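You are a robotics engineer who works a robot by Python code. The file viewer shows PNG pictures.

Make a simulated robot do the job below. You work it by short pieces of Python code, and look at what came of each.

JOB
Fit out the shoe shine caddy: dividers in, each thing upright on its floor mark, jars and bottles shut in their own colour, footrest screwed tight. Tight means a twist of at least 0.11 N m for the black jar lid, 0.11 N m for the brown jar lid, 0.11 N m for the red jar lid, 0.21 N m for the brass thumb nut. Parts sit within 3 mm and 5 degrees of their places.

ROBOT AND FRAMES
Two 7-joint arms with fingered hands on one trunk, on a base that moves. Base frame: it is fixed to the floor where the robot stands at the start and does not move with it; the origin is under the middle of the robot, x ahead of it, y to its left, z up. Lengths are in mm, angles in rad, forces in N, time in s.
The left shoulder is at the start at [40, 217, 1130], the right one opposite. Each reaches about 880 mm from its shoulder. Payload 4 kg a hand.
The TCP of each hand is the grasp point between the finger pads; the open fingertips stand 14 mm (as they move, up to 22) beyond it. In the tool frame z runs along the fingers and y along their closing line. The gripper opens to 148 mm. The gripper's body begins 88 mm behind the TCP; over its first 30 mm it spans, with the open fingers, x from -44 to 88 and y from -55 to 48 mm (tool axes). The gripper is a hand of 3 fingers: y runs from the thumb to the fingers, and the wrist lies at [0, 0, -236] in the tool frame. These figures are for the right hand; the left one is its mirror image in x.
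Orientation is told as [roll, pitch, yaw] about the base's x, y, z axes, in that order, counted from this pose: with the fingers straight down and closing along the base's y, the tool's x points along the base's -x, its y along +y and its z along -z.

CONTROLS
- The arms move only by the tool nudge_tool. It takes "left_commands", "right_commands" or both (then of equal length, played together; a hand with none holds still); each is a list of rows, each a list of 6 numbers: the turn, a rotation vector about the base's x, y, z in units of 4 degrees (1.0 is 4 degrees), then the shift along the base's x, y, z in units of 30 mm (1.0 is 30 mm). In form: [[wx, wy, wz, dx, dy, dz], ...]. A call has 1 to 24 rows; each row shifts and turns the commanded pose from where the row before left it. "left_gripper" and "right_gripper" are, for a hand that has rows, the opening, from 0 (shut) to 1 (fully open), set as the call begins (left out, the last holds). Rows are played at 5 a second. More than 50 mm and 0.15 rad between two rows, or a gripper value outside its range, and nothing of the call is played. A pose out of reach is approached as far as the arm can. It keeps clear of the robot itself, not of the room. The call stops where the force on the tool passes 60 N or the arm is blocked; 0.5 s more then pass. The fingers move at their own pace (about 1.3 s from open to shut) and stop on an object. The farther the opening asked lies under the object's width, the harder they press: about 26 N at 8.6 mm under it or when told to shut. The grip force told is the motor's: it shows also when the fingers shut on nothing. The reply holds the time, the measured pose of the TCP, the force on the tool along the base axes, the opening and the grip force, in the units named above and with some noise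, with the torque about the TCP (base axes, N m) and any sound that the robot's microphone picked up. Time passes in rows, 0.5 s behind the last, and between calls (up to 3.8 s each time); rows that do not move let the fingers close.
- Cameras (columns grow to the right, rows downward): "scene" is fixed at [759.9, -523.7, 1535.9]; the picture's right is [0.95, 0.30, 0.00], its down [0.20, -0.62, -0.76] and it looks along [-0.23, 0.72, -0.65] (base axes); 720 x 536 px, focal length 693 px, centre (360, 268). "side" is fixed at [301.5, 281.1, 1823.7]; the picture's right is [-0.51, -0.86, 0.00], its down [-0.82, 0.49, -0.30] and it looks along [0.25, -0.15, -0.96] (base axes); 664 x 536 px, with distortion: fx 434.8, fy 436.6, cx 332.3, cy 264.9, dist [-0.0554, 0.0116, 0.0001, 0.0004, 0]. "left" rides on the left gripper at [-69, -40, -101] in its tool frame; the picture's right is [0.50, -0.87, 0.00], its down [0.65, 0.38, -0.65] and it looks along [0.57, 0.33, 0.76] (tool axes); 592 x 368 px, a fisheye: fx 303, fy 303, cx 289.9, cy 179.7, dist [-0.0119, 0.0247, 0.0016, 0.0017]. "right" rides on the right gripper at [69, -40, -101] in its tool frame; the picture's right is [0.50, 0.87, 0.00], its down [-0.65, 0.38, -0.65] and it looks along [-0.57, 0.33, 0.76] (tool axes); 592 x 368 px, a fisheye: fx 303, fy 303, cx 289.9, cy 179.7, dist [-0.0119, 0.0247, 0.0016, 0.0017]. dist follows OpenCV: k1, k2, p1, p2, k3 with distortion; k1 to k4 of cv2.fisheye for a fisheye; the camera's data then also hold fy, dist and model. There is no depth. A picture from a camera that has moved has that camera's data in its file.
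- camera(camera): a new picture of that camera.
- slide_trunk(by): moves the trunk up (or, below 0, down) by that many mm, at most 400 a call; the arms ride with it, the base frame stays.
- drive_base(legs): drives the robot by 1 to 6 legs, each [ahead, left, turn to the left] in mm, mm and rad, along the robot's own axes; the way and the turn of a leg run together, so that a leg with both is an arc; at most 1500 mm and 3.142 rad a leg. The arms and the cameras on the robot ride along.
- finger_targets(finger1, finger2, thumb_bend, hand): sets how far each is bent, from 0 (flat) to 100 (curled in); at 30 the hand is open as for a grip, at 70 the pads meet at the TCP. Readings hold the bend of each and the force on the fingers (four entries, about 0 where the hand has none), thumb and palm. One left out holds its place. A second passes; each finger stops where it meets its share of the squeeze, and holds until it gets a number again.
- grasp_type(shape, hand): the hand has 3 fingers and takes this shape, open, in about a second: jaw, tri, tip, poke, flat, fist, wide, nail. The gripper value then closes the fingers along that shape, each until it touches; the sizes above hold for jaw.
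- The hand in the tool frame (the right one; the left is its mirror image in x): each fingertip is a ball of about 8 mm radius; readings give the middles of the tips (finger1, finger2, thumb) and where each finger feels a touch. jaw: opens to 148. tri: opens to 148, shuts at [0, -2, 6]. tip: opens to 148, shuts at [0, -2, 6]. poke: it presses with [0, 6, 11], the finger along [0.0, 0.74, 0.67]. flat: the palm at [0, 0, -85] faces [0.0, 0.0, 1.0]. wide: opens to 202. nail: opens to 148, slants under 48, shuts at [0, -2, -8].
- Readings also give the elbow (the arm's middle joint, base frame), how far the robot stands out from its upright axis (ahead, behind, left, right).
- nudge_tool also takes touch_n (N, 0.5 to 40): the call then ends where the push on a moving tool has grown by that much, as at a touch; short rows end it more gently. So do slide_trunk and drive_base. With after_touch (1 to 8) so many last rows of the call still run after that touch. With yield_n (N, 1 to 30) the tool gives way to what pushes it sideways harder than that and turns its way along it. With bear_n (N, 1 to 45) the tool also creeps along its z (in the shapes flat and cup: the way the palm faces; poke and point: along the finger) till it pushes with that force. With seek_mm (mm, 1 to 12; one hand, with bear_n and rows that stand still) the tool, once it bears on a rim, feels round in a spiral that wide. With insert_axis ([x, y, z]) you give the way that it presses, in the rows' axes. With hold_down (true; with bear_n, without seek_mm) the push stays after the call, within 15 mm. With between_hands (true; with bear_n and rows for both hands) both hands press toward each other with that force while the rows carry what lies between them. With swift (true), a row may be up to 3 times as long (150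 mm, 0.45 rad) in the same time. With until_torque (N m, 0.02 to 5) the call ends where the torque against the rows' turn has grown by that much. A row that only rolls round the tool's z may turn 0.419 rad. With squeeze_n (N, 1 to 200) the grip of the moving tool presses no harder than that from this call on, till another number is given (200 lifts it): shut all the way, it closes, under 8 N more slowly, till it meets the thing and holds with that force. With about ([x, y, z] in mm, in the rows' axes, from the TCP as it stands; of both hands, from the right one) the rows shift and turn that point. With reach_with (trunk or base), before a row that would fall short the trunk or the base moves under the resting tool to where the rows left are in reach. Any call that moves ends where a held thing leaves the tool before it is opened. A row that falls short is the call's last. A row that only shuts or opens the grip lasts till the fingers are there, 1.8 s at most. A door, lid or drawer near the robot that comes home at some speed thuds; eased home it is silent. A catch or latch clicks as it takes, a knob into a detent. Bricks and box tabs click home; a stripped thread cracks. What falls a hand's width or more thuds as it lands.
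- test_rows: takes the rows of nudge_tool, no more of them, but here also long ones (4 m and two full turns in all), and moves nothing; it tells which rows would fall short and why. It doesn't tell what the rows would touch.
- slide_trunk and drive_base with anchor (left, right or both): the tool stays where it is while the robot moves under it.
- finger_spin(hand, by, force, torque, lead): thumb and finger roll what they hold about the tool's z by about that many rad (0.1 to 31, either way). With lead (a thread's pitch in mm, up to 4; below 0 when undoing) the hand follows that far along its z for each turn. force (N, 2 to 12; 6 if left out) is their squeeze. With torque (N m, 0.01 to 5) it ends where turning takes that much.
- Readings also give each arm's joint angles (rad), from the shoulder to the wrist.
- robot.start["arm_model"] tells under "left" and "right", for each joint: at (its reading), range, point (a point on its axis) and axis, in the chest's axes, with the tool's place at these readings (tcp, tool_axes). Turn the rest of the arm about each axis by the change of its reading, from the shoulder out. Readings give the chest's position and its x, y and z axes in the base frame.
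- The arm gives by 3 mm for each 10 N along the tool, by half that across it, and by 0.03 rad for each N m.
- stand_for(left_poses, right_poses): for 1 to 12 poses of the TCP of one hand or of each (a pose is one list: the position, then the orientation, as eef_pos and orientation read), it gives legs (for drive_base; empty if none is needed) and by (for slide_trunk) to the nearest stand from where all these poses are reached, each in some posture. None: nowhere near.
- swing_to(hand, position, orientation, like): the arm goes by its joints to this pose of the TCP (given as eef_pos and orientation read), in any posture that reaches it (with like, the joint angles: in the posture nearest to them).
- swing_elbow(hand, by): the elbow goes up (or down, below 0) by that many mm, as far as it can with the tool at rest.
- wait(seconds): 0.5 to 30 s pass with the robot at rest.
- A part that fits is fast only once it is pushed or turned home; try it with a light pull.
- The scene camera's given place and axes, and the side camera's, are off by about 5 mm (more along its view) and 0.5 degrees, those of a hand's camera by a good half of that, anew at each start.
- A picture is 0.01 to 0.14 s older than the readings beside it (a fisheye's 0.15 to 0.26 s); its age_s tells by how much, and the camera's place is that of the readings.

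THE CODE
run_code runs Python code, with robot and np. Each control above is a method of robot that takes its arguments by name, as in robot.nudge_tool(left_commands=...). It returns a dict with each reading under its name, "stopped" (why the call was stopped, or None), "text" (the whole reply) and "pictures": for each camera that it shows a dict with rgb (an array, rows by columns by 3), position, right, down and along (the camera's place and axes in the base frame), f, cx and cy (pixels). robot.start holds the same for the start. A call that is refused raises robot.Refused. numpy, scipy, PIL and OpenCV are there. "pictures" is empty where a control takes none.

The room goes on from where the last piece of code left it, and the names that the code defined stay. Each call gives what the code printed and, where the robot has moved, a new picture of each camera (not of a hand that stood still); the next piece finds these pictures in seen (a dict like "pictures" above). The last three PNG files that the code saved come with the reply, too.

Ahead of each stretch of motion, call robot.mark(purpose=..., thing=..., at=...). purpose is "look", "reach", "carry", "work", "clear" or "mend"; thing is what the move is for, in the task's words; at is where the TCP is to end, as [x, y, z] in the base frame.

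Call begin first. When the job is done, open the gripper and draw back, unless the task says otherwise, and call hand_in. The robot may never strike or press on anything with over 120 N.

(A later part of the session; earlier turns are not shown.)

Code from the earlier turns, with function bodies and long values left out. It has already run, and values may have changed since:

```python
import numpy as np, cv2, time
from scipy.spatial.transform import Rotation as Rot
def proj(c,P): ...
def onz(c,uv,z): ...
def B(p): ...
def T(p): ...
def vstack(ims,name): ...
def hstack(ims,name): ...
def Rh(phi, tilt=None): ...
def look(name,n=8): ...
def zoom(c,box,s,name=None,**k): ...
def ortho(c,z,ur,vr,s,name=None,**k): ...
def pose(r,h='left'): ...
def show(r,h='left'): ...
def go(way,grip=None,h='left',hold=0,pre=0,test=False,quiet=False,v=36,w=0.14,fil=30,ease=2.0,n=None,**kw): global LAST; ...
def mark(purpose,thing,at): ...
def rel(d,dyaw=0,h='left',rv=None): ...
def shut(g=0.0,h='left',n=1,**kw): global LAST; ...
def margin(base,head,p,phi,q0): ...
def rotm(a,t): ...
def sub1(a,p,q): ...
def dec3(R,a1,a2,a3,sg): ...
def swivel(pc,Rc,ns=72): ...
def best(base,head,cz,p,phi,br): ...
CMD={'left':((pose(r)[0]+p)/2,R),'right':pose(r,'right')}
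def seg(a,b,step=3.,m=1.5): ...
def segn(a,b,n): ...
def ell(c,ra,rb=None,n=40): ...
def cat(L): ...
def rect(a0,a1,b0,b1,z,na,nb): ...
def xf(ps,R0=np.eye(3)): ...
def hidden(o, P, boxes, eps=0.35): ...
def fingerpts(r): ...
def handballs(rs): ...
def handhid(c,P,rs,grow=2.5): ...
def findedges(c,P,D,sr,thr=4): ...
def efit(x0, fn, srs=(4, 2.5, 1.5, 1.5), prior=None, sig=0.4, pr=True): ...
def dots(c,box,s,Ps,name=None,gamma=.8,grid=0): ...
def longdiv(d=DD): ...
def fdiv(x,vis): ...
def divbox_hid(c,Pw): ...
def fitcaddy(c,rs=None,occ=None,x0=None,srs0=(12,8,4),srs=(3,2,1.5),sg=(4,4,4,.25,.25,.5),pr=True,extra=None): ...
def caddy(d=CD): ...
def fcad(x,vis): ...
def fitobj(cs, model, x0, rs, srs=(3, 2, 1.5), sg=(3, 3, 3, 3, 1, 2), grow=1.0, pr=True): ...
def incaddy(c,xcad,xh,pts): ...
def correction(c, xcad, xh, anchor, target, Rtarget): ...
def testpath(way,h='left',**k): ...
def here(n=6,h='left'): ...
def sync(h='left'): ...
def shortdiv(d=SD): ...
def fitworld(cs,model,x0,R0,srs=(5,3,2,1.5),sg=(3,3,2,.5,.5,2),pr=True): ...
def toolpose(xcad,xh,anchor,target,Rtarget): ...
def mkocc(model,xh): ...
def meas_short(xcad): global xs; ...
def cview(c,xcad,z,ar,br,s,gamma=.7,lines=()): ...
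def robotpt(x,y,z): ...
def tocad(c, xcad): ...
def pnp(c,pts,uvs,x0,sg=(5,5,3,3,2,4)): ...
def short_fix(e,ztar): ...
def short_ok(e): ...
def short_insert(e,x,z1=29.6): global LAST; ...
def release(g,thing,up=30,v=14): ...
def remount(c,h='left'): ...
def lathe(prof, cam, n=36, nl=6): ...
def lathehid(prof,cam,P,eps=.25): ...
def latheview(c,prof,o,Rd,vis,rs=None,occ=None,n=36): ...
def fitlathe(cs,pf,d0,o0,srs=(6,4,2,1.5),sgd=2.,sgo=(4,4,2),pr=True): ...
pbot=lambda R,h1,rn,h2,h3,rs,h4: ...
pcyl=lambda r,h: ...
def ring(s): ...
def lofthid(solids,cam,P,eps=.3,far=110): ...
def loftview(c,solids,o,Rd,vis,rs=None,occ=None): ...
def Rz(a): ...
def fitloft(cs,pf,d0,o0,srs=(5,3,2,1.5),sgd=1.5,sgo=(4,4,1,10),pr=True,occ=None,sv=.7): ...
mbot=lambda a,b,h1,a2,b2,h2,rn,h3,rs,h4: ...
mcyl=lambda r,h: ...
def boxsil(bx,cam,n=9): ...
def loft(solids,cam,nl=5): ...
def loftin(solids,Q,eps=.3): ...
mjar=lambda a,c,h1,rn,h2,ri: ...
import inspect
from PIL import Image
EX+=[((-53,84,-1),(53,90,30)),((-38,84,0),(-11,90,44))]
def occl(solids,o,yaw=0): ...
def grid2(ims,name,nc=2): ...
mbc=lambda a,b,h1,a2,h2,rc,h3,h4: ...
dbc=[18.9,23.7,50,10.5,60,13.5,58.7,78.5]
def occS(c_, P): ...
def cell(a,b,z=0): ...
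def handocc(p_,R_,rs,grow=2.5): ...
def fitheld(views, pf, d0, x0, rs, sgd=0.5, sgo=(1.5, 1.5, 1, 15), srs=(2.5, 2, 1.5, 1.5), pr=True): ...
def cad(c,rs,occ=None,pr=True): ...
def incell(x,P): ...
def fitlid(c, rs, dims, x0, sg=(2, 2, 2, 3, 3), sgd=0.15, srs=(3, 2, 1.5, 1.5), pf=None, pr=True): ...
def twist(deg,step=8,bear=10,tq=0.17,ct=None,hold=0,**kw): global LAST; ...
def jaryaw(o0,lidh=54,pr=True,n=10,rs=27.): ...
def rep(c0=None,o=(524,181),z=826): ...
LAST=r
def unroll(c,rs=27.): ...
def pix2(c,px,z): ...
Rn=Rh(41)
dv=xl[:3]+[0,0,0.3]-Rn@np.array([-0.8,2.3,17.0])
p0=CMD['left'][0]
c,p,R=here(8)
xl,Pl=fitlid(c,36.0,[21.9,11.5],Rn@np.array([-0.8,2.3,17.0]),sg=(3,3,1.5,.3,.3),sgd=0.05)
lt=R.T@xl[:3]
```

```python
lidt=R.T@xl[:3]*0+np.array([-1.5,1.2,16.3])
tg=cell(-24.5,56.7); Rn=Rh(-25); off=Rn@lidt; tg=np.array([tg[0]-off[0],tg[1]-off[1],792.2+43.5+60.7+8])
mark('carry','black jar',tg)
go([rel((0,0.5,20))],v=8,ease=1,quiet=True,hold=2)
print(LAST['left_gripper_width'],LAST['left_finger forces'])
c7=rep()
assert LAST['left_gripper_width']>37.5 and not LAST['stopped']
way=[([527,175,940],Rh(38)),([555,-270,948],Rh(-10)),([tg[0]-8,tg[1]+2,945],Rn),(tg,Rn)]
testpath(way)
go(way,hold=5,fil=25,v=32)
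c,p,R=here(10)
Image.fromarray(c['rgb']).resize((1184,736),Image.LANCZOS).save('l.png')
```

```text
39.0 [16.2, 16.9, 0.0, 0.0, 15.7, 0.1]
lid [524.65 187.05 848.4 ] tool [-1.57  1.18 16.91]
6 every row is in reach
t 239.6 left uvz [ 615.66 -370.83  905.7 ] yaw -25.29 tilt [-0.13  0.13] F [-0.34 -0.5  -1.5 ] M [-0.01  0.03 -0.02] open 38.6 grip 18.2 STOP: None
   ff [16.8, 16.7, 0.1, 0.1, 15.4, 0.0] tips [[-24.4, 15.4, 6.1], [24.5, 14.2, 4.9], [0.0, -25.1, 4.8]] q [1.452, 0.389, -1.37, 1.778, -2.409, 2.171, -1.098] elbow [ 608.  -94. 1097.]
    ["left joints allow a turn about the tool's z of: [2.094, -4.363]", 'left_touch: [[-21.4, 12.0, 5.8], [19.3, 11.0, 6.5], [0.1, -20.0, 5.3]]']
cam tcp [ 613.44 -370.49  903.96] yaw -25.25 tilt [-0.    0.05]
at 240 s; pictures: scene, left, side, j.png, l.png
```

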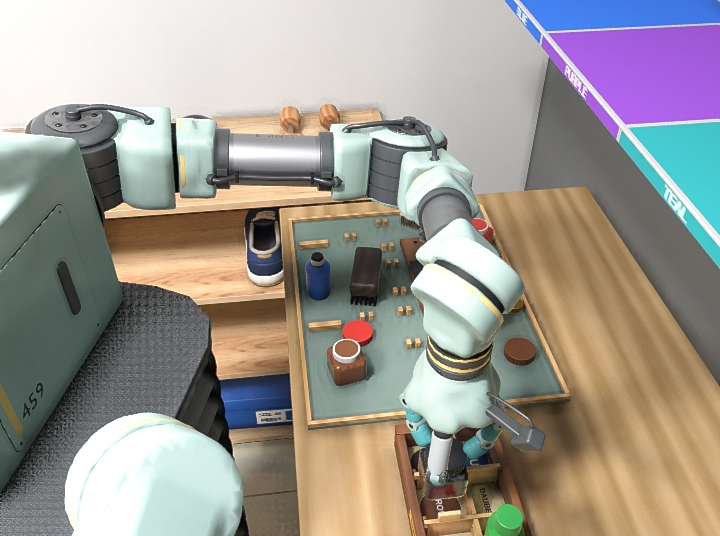

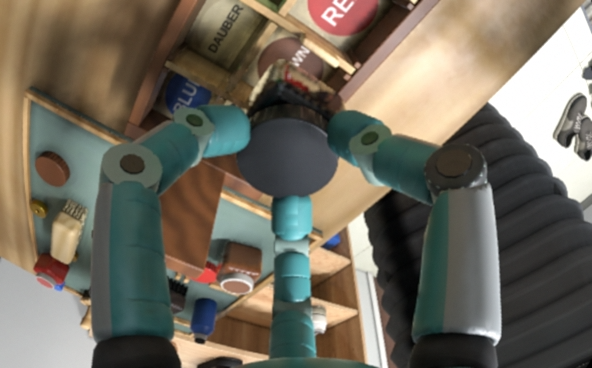

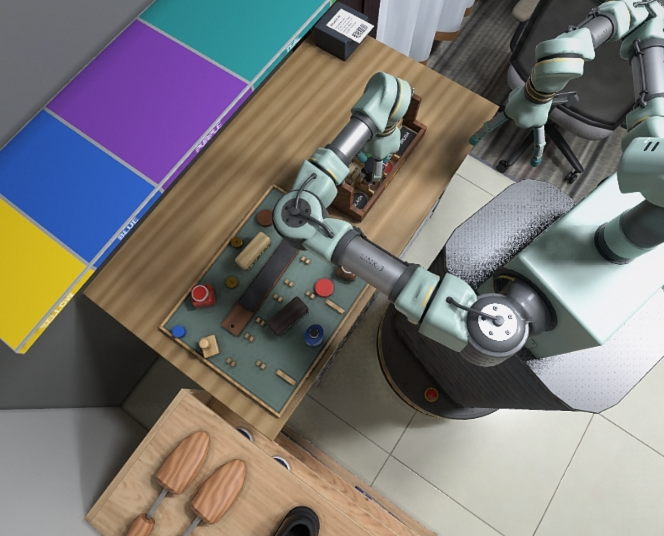

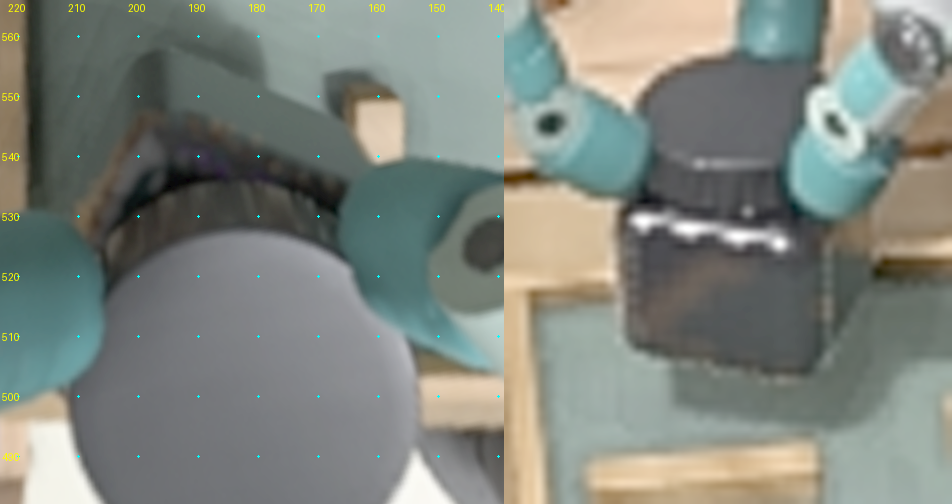

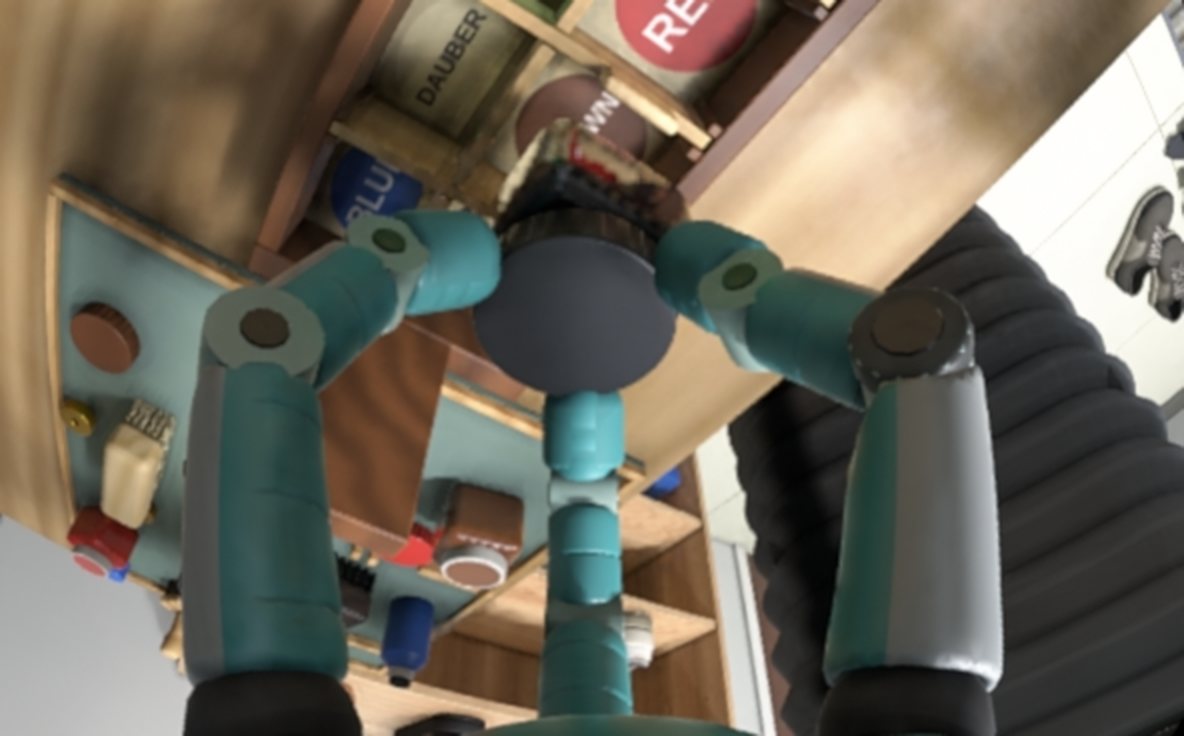

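```python
xl,Pl=fitlid(c,27.0,[21.9,11.5],R@lidt,sg=(2,2,2,1.5,1.5),sgd=0.05); print('tool',R.T@xl[:3])
ol=p+xl[:3]
ocj=lambda c_,P: occl(mcyl(31,58),ol-[0,0,45])(c_,P)
x,Pc=cad(c,27.0,ocj)
print('lid in caddy',incell(x,ol),'want -24.5,56.7')
hstack([dots(c,(150,0,430,215),4,[Pc,Pl],gamma=.6)],'l.png')
ortho(c,ol[2]-44.2,(575,665),(-425,-335),9,'o.png',gamma=.55)
S=look('scene',8); zoom(S,(405,425,505,520),9,'s.png',gamma=.6,grid=0)
```

```text
edges [48] median px 0.18
lid off [  2.75  -0.69 -16.54] tilt rv [-2.07  0.76] dims [21.9  11.51] sd [0.21 0.25 0.38 0.37 0.46]
tool [-2.79  0.54 16.54]
edges [156] median px 0.19
caddy [ 640.47 -430.91  791.22   -0.13   -0.05   -0.48] sd [0.1  0.08 0.24 0.13 0.11 0.07]
lid in caddy [-24.7   59.31  96.36] want -24.5,56.7
at 240 s; pictures: l.png, o.png, s.png
```

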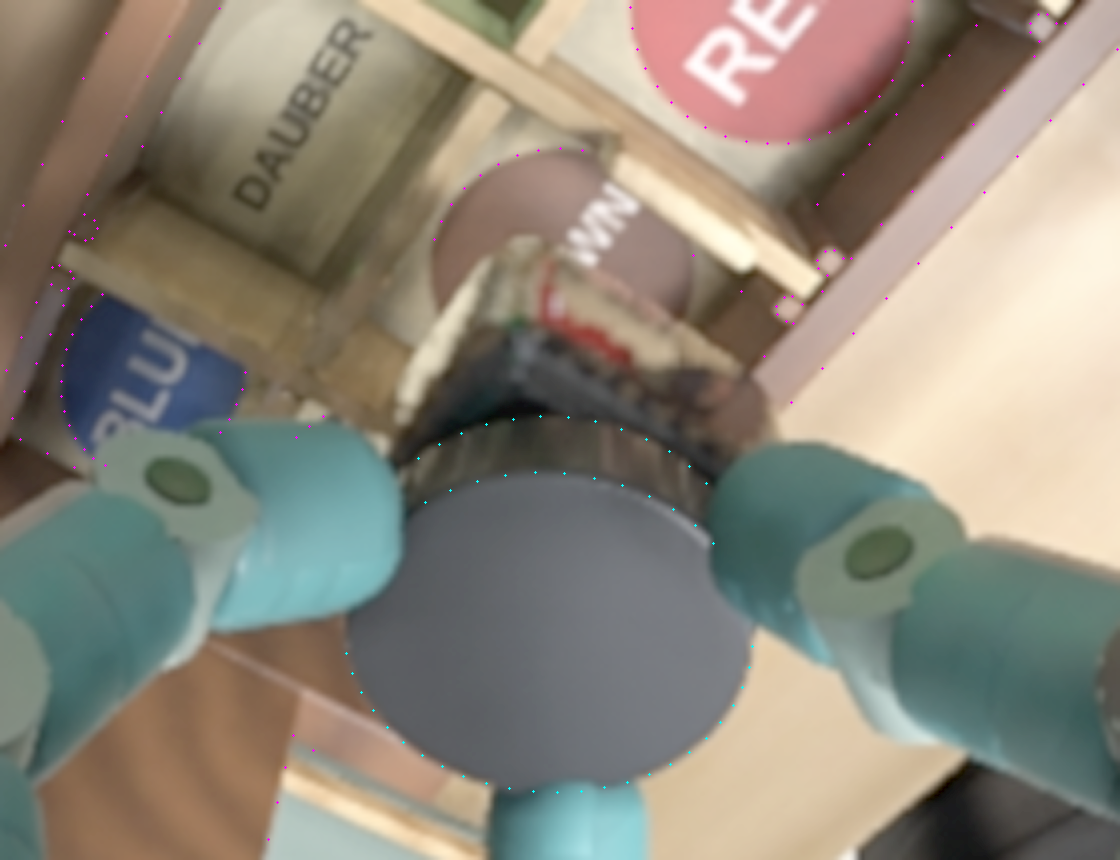

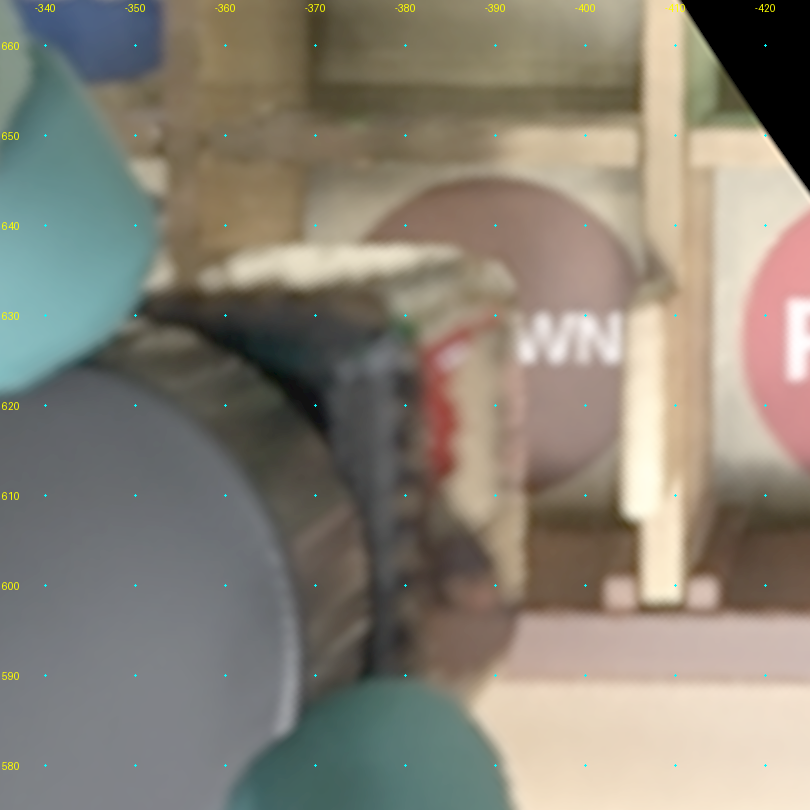

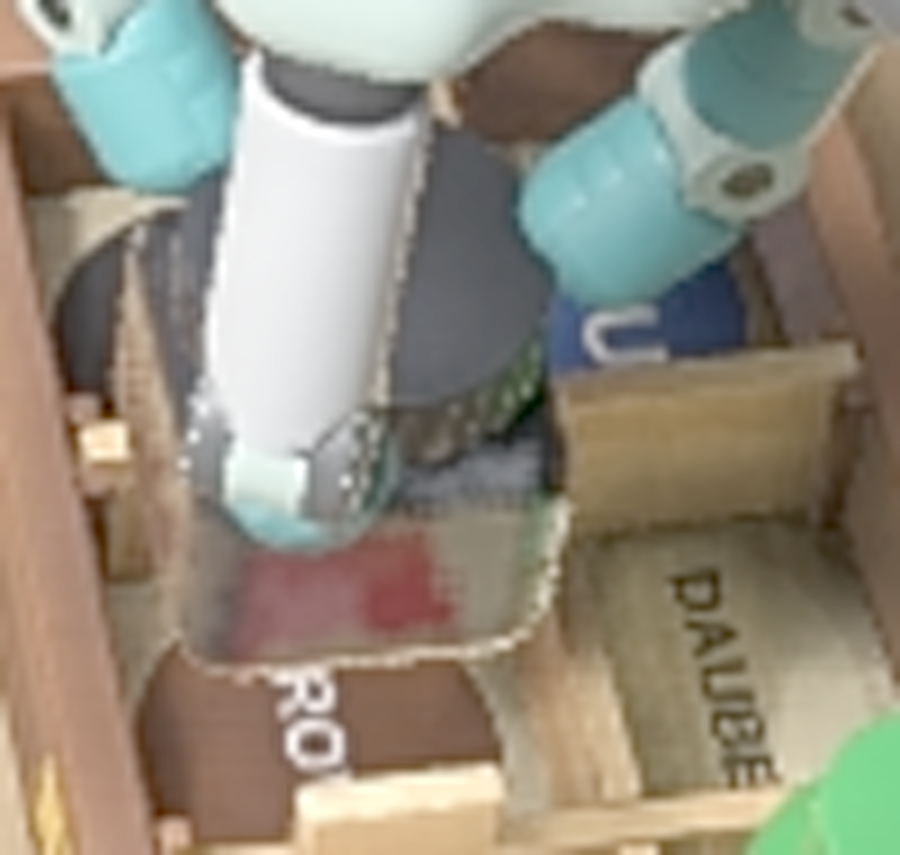

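```python
lidt=np.array([-2.0,0.9,16.6])
mark('carry','black jar',[616,-374,853])
go([rel((0.9,-3.1,-6)),rel((0.9,-3.1,-46))],v=8,ease=1,fil=3,touch_n=4,quiet=True)
if not LAST['stopped']: go([rel((0,0,-10))],v=2.5,ease=0,touch_n=2.5)
print(pose(LAST)[0])
assert pose(LAST)[0][2]<856
mark('work','black jar lid',[616,-374,853])
r=twist(48,step=3,bear=4,tq=0.17)
c,p,R=here(8); S=look('scene',8)
xl,Pl=fitlid(c,27.0,[21.9,11.5],R@lidt,sg=(2,2,2,1,1),sgd=0.05); print('tool',R.T@xl[:3])
hstack([ortho(c,824,(575,665),(-420,-330),8,gamma=.55),zoom(S,(405,435,495,525),8,gamma=.6,grid=0)],'j.png')
```

```text
t 243.4 left uvz [ 615.6  -375.22  856.3 ] yaw -25.29 tilt [-0.03  0.08] F [-0.15  0.4  -0.1 ] M [ 0.    0.01 -0.02] open 39.1 grip 17.7 STOP: stopped in row 5 (left hand): the force on the tool changed by as much as was asked; the commanded pose now lies on the row's line, as far along as the tool got
   ff [17.8, 16.7, 0.1, 0.1, 15.8, 0.0] tips [[-23.8, 15.1, 4.0], [24.5, 14.2, 4.9], [0.0, -25.1, 4.8]] q [1.368, 0.38, -1.408, 1.756, -2.452, 2.082, -1.068] elbow [ 606.  -96. 1067.]
    ["left joints allow a turn about the tool's z of: [2.094, -4.363]", "stopped in row 5 (left hand): the force on the tool changed by as much as was asked; the commanded pose now lies on the row's line, as far along as the tool got", 'left_touch: [[-20.3, 12.7, 6.6], [19.8, 10.7, 5.9], [0.7, -19.7, 4.9]]']
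[ 615.6  -375.22  856.3 ]
Traceback (most recent call last):
  File "code131", line 6, in <module>
    assert pose(LAST)[0][2]<856
           ^^^^^^^^^^^^^^^^^^^^
AssertionError
at 243 s; pictures: scene, left, side
```

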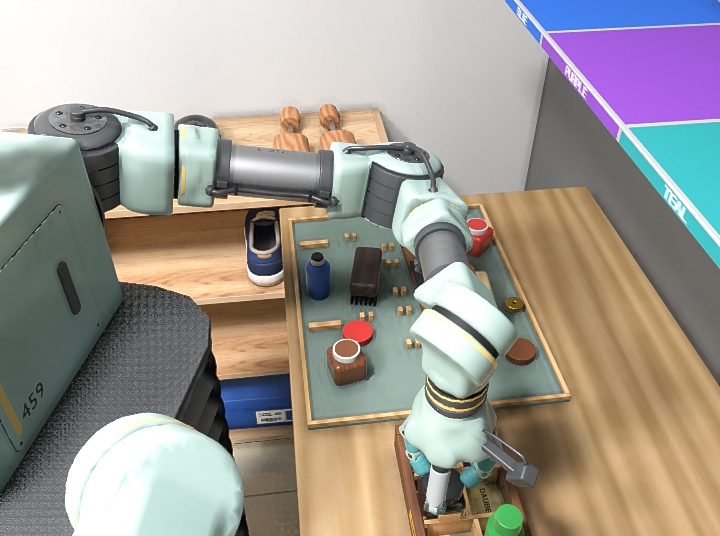

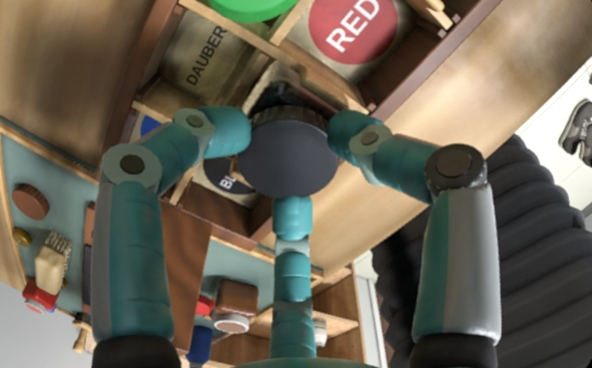

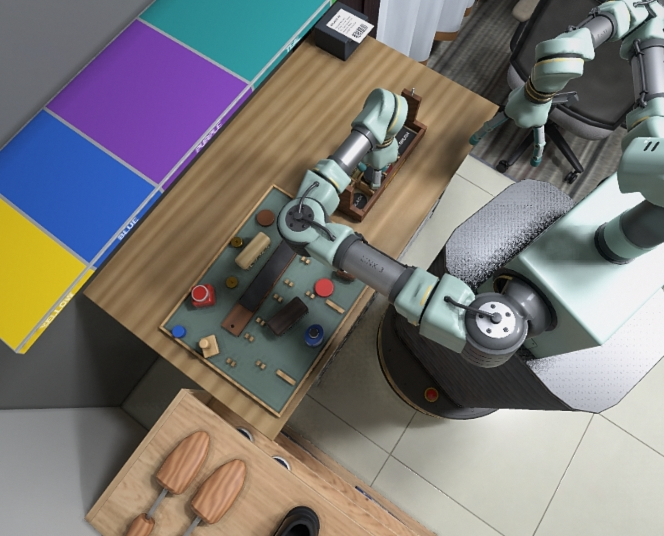

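```python
def jarstate(name='j.png',rs=27.,uv=(617,-373),pr=True):
    c,p,R=here(8); S=look('scene',8)
    xl,Pl=fitlid(c,rs,[21.9,11.5],R@lidt,sg=(2,2,2,1,1),sgd=0.05,pr=False); ol=p+xl[:3]
    x,Pc=cad(c,rs,occl(mcyl(31,58),ol-[0,0,45]))
    print('lid tool',R.T@xl[:3],'tilt',xl[3:5],'lid in caddy',incell(x,ol))
    u,v=proj(S,B(np.array([[uv[0],uv[1],830.]])))[0].astype(int)
    hstack([ortho(c,ol[2]-4,(uv[0]-45,uv[0]+45),(uv[1]-45,uv[1]+45),8,gamma=.55),zoom(S,(u-45,min(v-45,446),u+45,min(v+45,536)),8,gamma=.6,grid=0)],name)
    return c,p,R,x,ol
c,p,R,x,ol=jarstate()
```

```text
cam tcp [ 614.61 -374.49  856.52] yaw -25.28 tilt [-0.06  0.15]
edges [166] median px 0.27
caddy [ 640.62 -430.    793.12   -0.06    0.09   -0.44] sd [0.07 0.06 0.12 0.07 0.12 0.05]
lid tool [-2.97  0.49 15.62] tilt [-1.65 -0.96] lid in caddy [-23.63  54.5   47.8 ]
at 243 s; pictures: j.png
```

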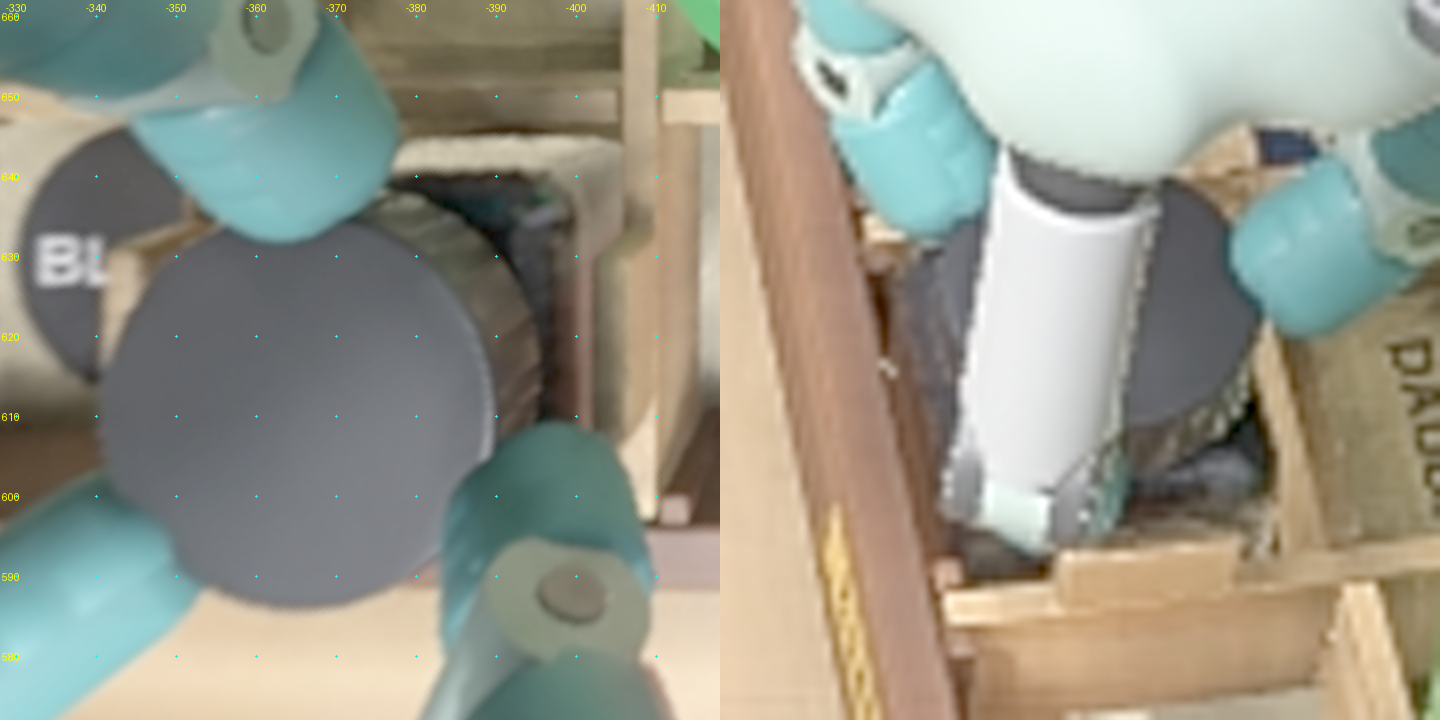

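```python
lidt=np.array([-2.4,0.8,16.0])
mark('work','black jar lid',[614,-373,854])
go([rel((-0.7,1.8,0))],n=1,ease=0,quiet=True)
r=twist(48,step=3,bear=3,tq=0.17)
c8,p,R,x,ol=jarstate()
```

```text
t 247.7 left uvz [ 616.18 -371.63  854.9 ] yaw -73.01 tilt [-0.14  0.08] F [-1.67 -0.99  3.3 ] M [-0.01 -0.    0.06] open 39.1 grip 18.3 STOP: None
   ff [17.7, 17.5, 0.1, 0.1, 15.4, 0.1] tips [[-23.8, 15.1, 4.0], [24.5, 14.2, 4.9], [0.0, -25.1, 4.8]] q [1.473, 0.398, -1.56, 1.761, -2.274, 1.897, -1.789] elbow [ 607.  -92. 1098.]
    ["left joints allow a turn about the tool's z of: [1.396, -5.236]", 'left_touch: [[-19.6, 12.9, 4.4], [19.5, 12.0, 6.2], [-0.2, -19.6, 4.8]]']
cam tcp [ 616.44 -370.91  854.04] yaw -73.06 tilt [-0.13 -0.02]
edges [178] median px 0.21
caddy [ 640.28 -431.05  791.31   -0.34   -0.01   -1.75] sd [0.06 0.08 0.14 0.05 0.08 0.04]
lid tool [-1.89  0.89 16.92] tilt [-0.51  0.82] lid in caddy [-24.24  57.59  46.16]
at 248 s; pictures: scene, left, side, j.png
```

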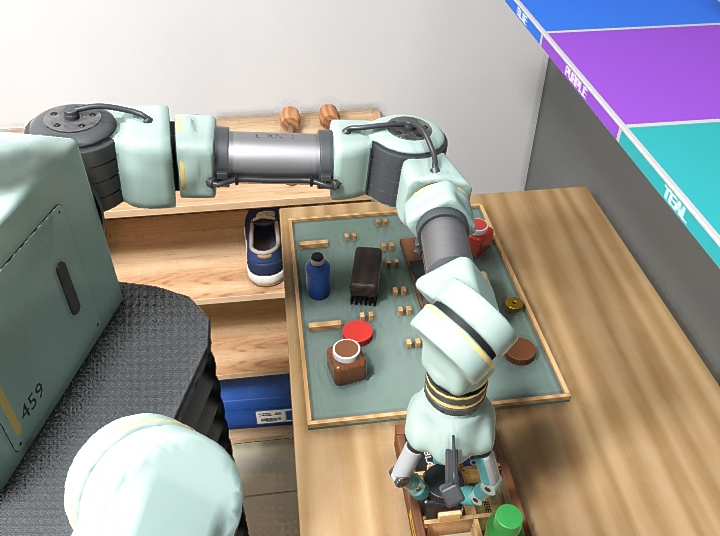

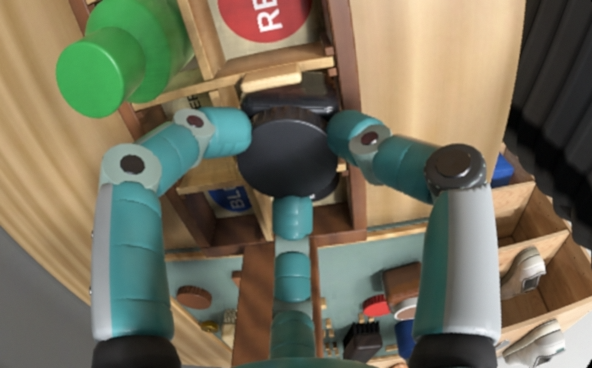

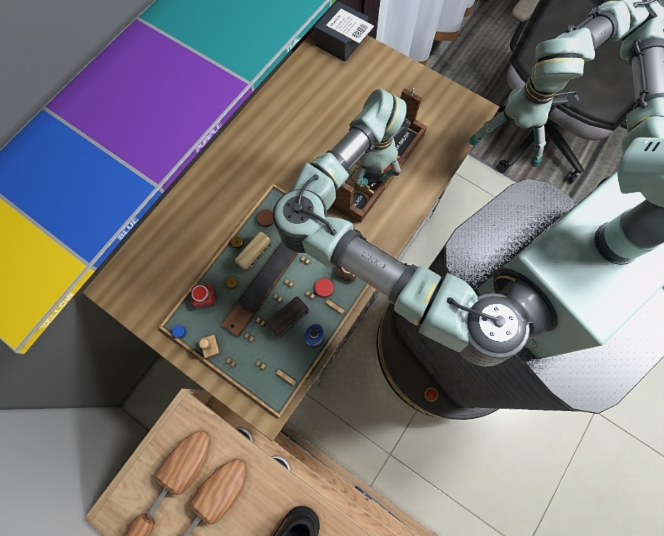

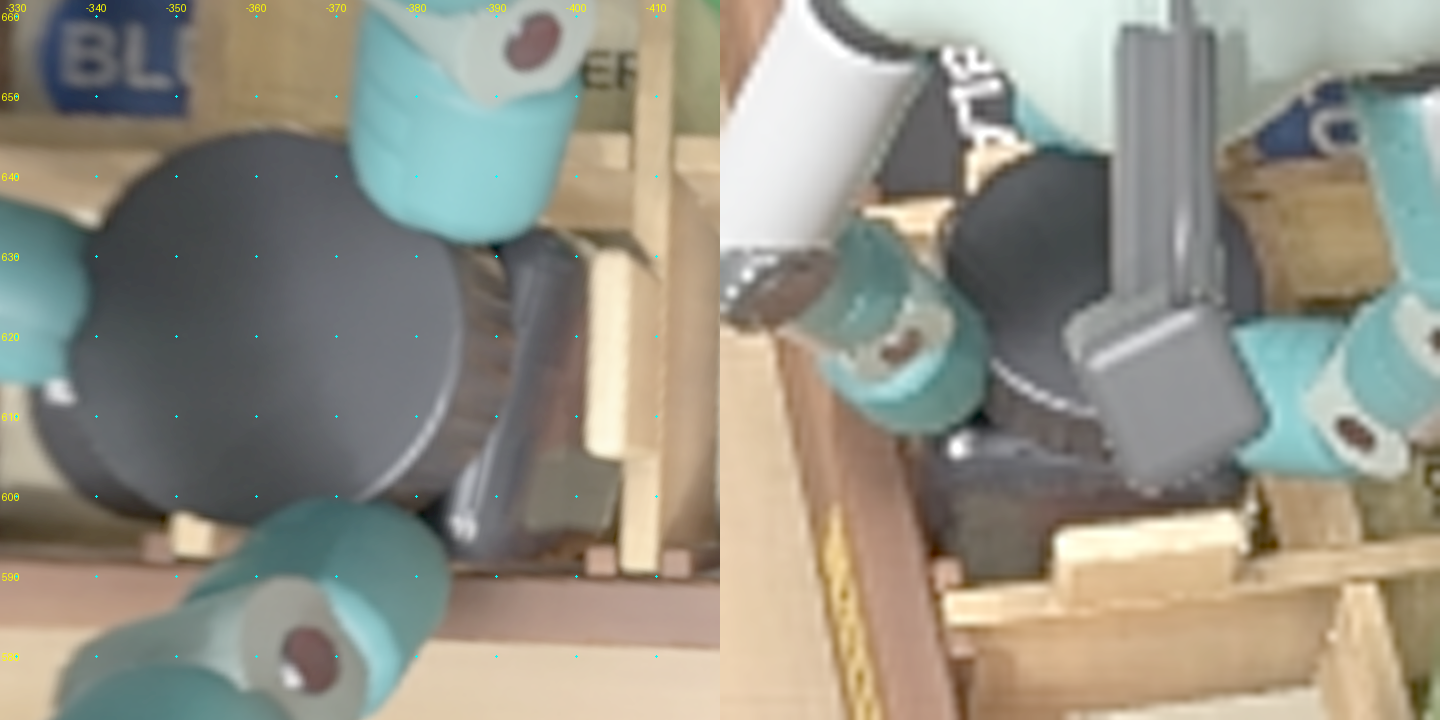

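```python
rows_=[]
for cc in (c7,c,c8):
    ph,im,hp=unroll(cc); rows_.append(Image.fromarray(np.clip(128+hp*10,0,255).astype(np.uint8)).convert('RGB'))
vstack(rows_,'k.png')
D=look('side',10); S=look('scene',10)
hstack([ortho(D,821.5,(560,720),(-620,-250),3,gamma=.7,marks=[tuple(cell(a,b)[:2]) for a in (-61,61) for b in (-159,159)])],'o.png')
x2,Pc=fitcaddy(c8,27.,occl(mcyl(31,58),ol-[0,0,45]),x0=x,extra=EX,srs0=None,sg=(5,5,1.5,.2,.2,3))
dots(c8,(0,0,592,300),2.5,[Pc],'l.png')
```

```text
edges [185] median px 0.25
caddy [ 640.22 -431.17  791.43   -0.33    0.14   -1.81] sd [0.07 0.09 0.15 0.05 0.1  0.04]
at 248 s; pictures: k.png, o.png, l.png
```

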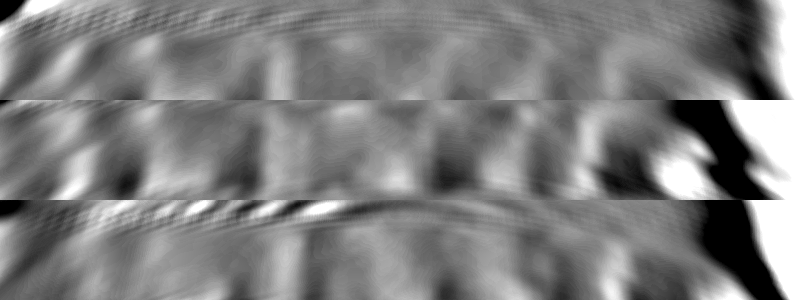

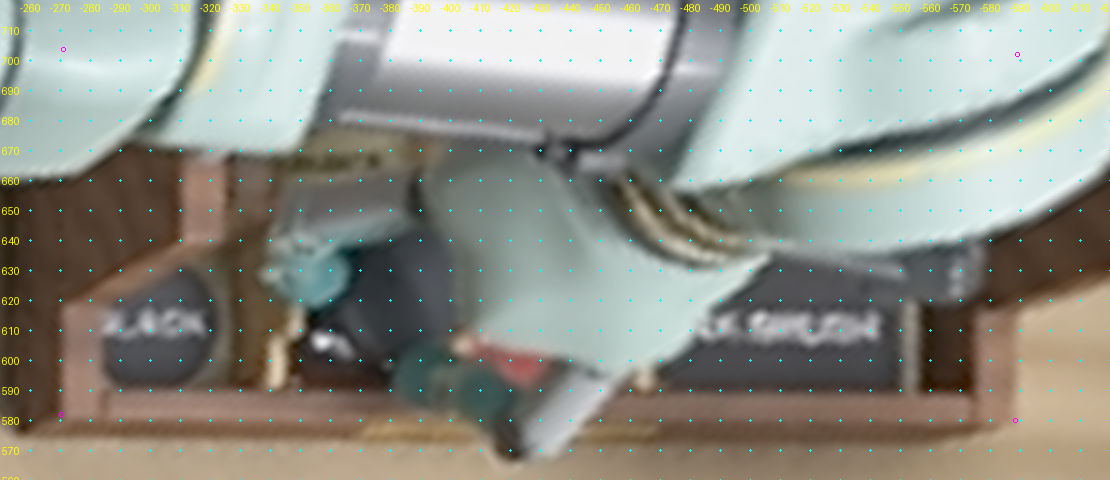

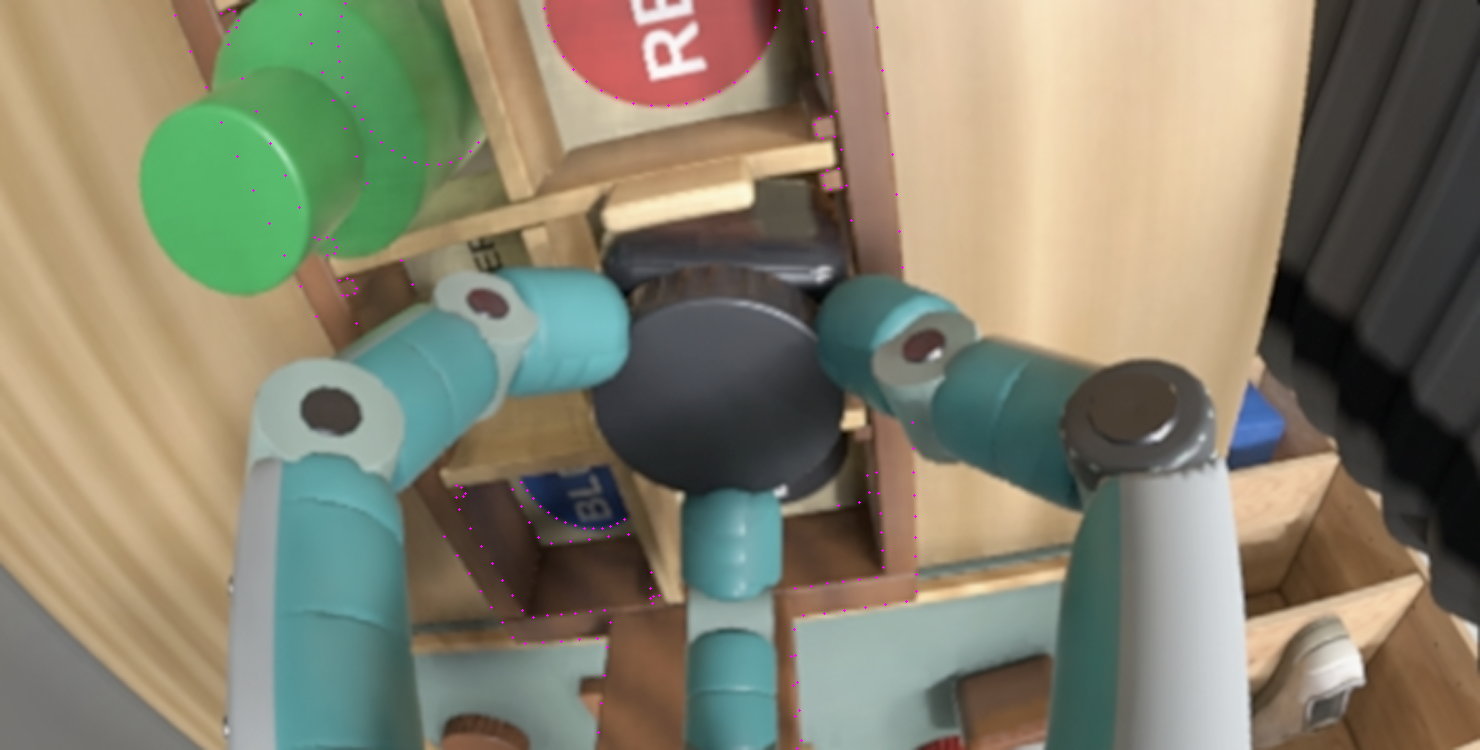

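```python
lidt=np.array([-1.9,0.9,16.6])
r=twist(60,step=3,bear=3,tq=0.13,hold=2)
c9,p,R,x,ol=jarstate()
```

```text
t 252.4 left uvz [ 618.43 -370.8   854.6 ] yaw -133.23 tilt [0.28 0.05] F [-1.34 -0.04  2.6 ] M [-0.06 -0.03 -0.01] open 39.1 grip 18.0 STOP: None
   ff [17.0, 17.2, 0.0, 0.0, 16.2, 0.0] tips [[-24.2, 14.4, 4.4], [24.5, 14.2, 4.9], [0.0, -25.1, 4.8]] q [1.592, 0.393, -1.73, 1.759, -2.105, 1.702, -2.745] elbow [ 610.  -90. 1131.]
    ["left joints allow a turn about the tool's z of: [0.349, -6.283]", 'left_touch: [[-20.5, 12.8, 4.4], [19.3, 12.4, 5.7], [0.3, -19.8, 5.5]]']
cam tcp [ 618.29 -371.57  853.59] yaw -133.14 tilt [ 0.07 -0.  ]
edges [269] median px 0.15
caddy [ 641.29 -431.28  791.06    0.09   -0.03   -0.13] sd [0.06 0.05 0.07 0.03 0.05 0.03]
lid tool [-2.4   0.84 16.64] tilt [0.01 0.72] lid in caddy [-24.11  57.41  45.81]
at 252 s; pictures: scene, left, side, j.png
```

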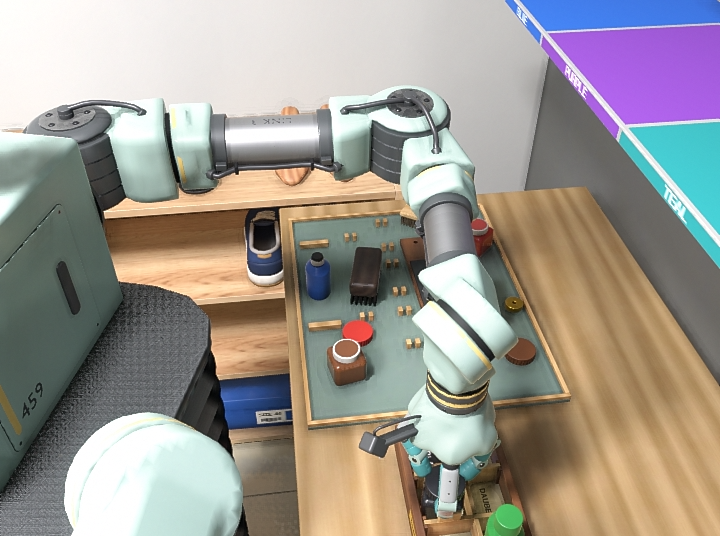

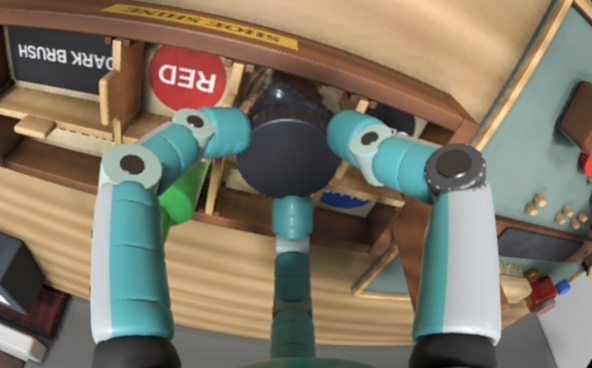

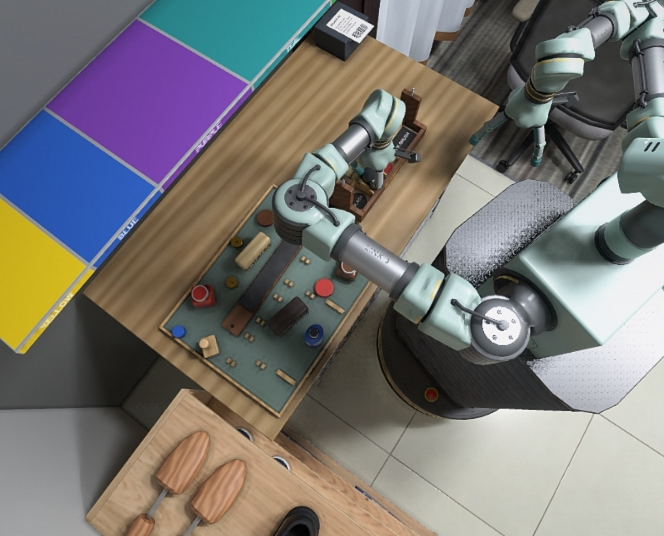

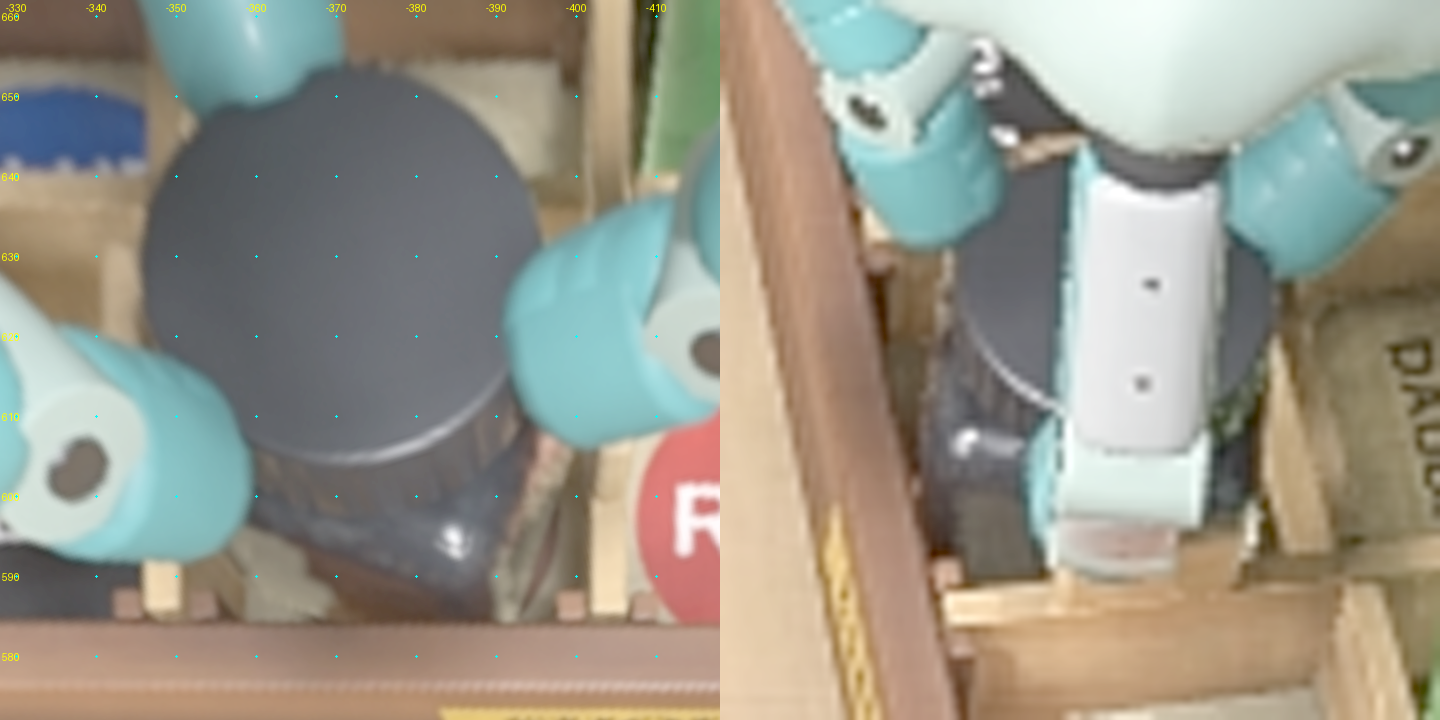

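```python
def clear_cyl(p_,phi,rs,ctr,rad,ztop):
    Bl=handballs(rs); W=p_+Bl[:,:3]@Rh(phi).T; dr=np.maximum(np.linalg.norm(W[:,:2]-ctr,axis=1)-rad,0); dz=np.maximum(W[:,2]-ztop,0)
    return (np.hypot(dr,dz)-Bl[:,3]).min()
for rs in (27,32,35):
    print(rs,[round(min(clear_cyl(np.array([618.3,-371.5,z]),ph,rs,np.array([671.2,-434.9]),13.7,871.5) for ph in range(0,120,3)),1) for z in (852,854,858)])
# green bottle seen from the near side
xg,dg,Pg=fitloft([(c8,27.0)],mbc,dbc,[670.5,-435.5,792.2,0],sgd=0.2,sgo=(3,3,1,15),sv=0.01,srs=(4,3,2,1.5),occ=lambda c_,P:P[:,2]<826)
dots(c8,(40,0,220,130),6,Pg,'l.png')
```

```text
27 [np.float64(10.7), np.float64(11.5), np.float64(13.3)]
32 [np.float64(8.6), np.float64(9.5), np.float64(10.8)]
35 [np.float64(7.4), np.float64(8.1), np.float64(9.3)]
edges [113] median px 0.17
at [ 669.31 -437.23  792.07   -0.3 ] dims [18.96 23.53 49.71 10.5  60.   13.74 59.16 78.33] sd [0.38 0.08 0.5  1.02 0.14 0.13 0.16 0.2  0.2  0.08 0.18 0.16]
at 252 s; pictures: l.png
```

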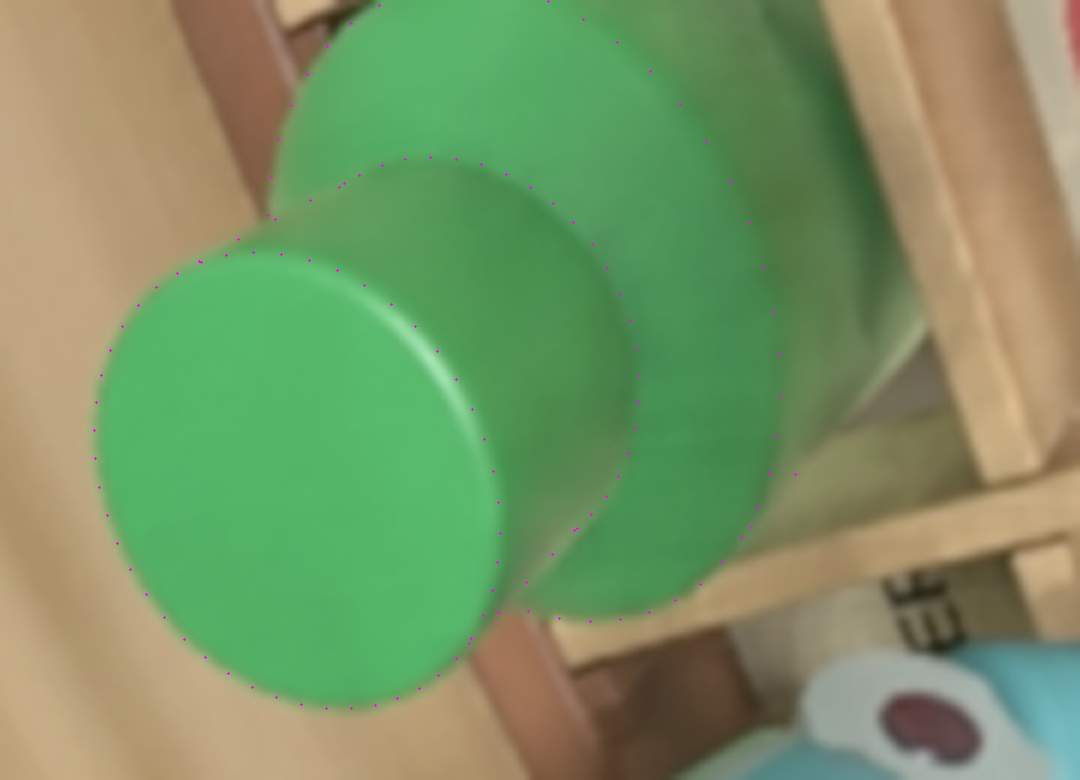

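```python
def roll(deg,step=22,hold=0,**kw):
    global LAST
    n=int(np.ceil(abs(deg)/step))+1; w=np.array([min(1,(i+1)/2,(n-i)/2) for i in range(n)]); w=w/w.sum()*deg
    p_,R_=CMD['left']; ax=-B(R_[:,2])
    r=robot.nudge_tool(left_commands=[[float(a) for a in np.r_[ax*d/4,0,0,0]] for d in w]+[[0.]*6]*hold,**kw); LAST=r
    CMD['left']=(p_,Rot.from_rotvec(-R_[:,2]*np.radians(deg)).as_matrix()@R_) if not r['stopped'] else pose(r); show(r); return r
def regrip_lid(target=(-0.8,1.6,16.8),rs=34.,sq=18,guess=None):
    c,p,R=here(8)
    xl,Pl=fitlid(c,rs,[21.9,11.5],R@np.array(guess if guess is not None else target),sg=(3,3,1.5,.3,.3),sgd=0.05,srs=(5,3,2,1.5)); lt=R.T@xl[:3]; print('tool',lt)
    dots(c,(220,45,360,215),4,[Pl],'g.png',gamma=.6)
    dv=R@(lt-np.array(target)); assert np.linalg.norm(dv)<8
    go([rel(dv)],n=1 if np.linalg.norm(dv)<4 else 2,ease=0,quiet=True)
    return shut(0.0,n=3,squeeze_n=sq)
mark('work','black jar lid',[617,-373,856])
pm=(p+pose(LAST)[0])/2; CMD['left']=(pm-[0,0,1.0],R.copy()); lc=pm+R@np.array([-2.0,0.9,0])
go([(np.r_[lc[:2],pm[2]+2.5],Rh(-133.2))],n=2,ease=0,grip=0.36,hold=1,quiet=True)
assert LAST['left_finger_force']<3
roll(303,hold=3)
regrip_lid(guess=(0,0,19))
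c,p,R,x,ol=jarstate()
```

```text
t 257.2 left uvz [ 617.31 -372.27  856.7 ] yaw 169.82 tilt [-0.17  0.03] F [-0.01  0.22  0.5 ] M [ 0.04 -0.04  0.02] open 53.7 grip 0.0 STOP: None
   ff [0.0, 0.1, 0.0, 0.1, 0.0, 0.0] tips [[-30.0, 18.2, 4.7], [29.5, 18.0, 5.3], [0.3, -33.8, 6.1]] q [1.323, 0.377, -1.335, 1.754, -2.539, 2.178, 2.262] elbow [ 603.  -95. 1051.]
    ["left joints allow a turn about the tool's z of: [5.585, -0.873]"]
cam tcp [ 618.35 -372.93  857.4 ] yaw 169.72 tilt [-0.13  0.07]
edges [71] median px 0.30
lid off [  0.25  -0.05 -19.67] tilt rv [0.17 0.12] dims [21.89 11.51] sd [0.21 0.17 0.33 0.25 0.23]
tool [ 0.3   0.02 19.67]
t 259.6 left uvz [ 618.26 -372.6   853.6 ] yaw 170.22 tilt [-0.15  0.14] F [ 0.64  1.14 -0.3 ] M [ 0.02 -0.1   0.27] open 42.8 grip 18.2 STOP: None
   ff [12.5, 23.0, 0.0, 0.0, 15.6, 0.0] tips [[-23.2, 12.8, 5.2], [25.1, 13.1, 4.6], [-0.5, -28.8, 5.8]] q [1.316, 0.38, -1.335, 1.752, -2.545, 2.173, 2.267] elbow [ 601.  -92. 1051.]
    ["left joints allow a turn about the tool's z of: [5.585, -0.873]", 'left_touch: [[-18.1, 10.8, 4.4], [21.3, 12.0, 6.3], [5.9, -31.2, 14.2]]']
cam tcp [ 619.4  -371.53  853.39] yaw 170.02 tilt [-0.06  0.17]
edges [210] median px 0.25
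caddy [ 641.57 -430.01  791.87    0.22   -0.15   -0.52] sd [0.11 0.05 0.14 0.06 0.09 0.05]
lid tool [-0.55 -0.29 14.51] tilt [-1.45  0.76] lid in caddy [-23.09  58.87  46.84]
at 260 s; pictures: scene, left, side, g.png, j.png
```

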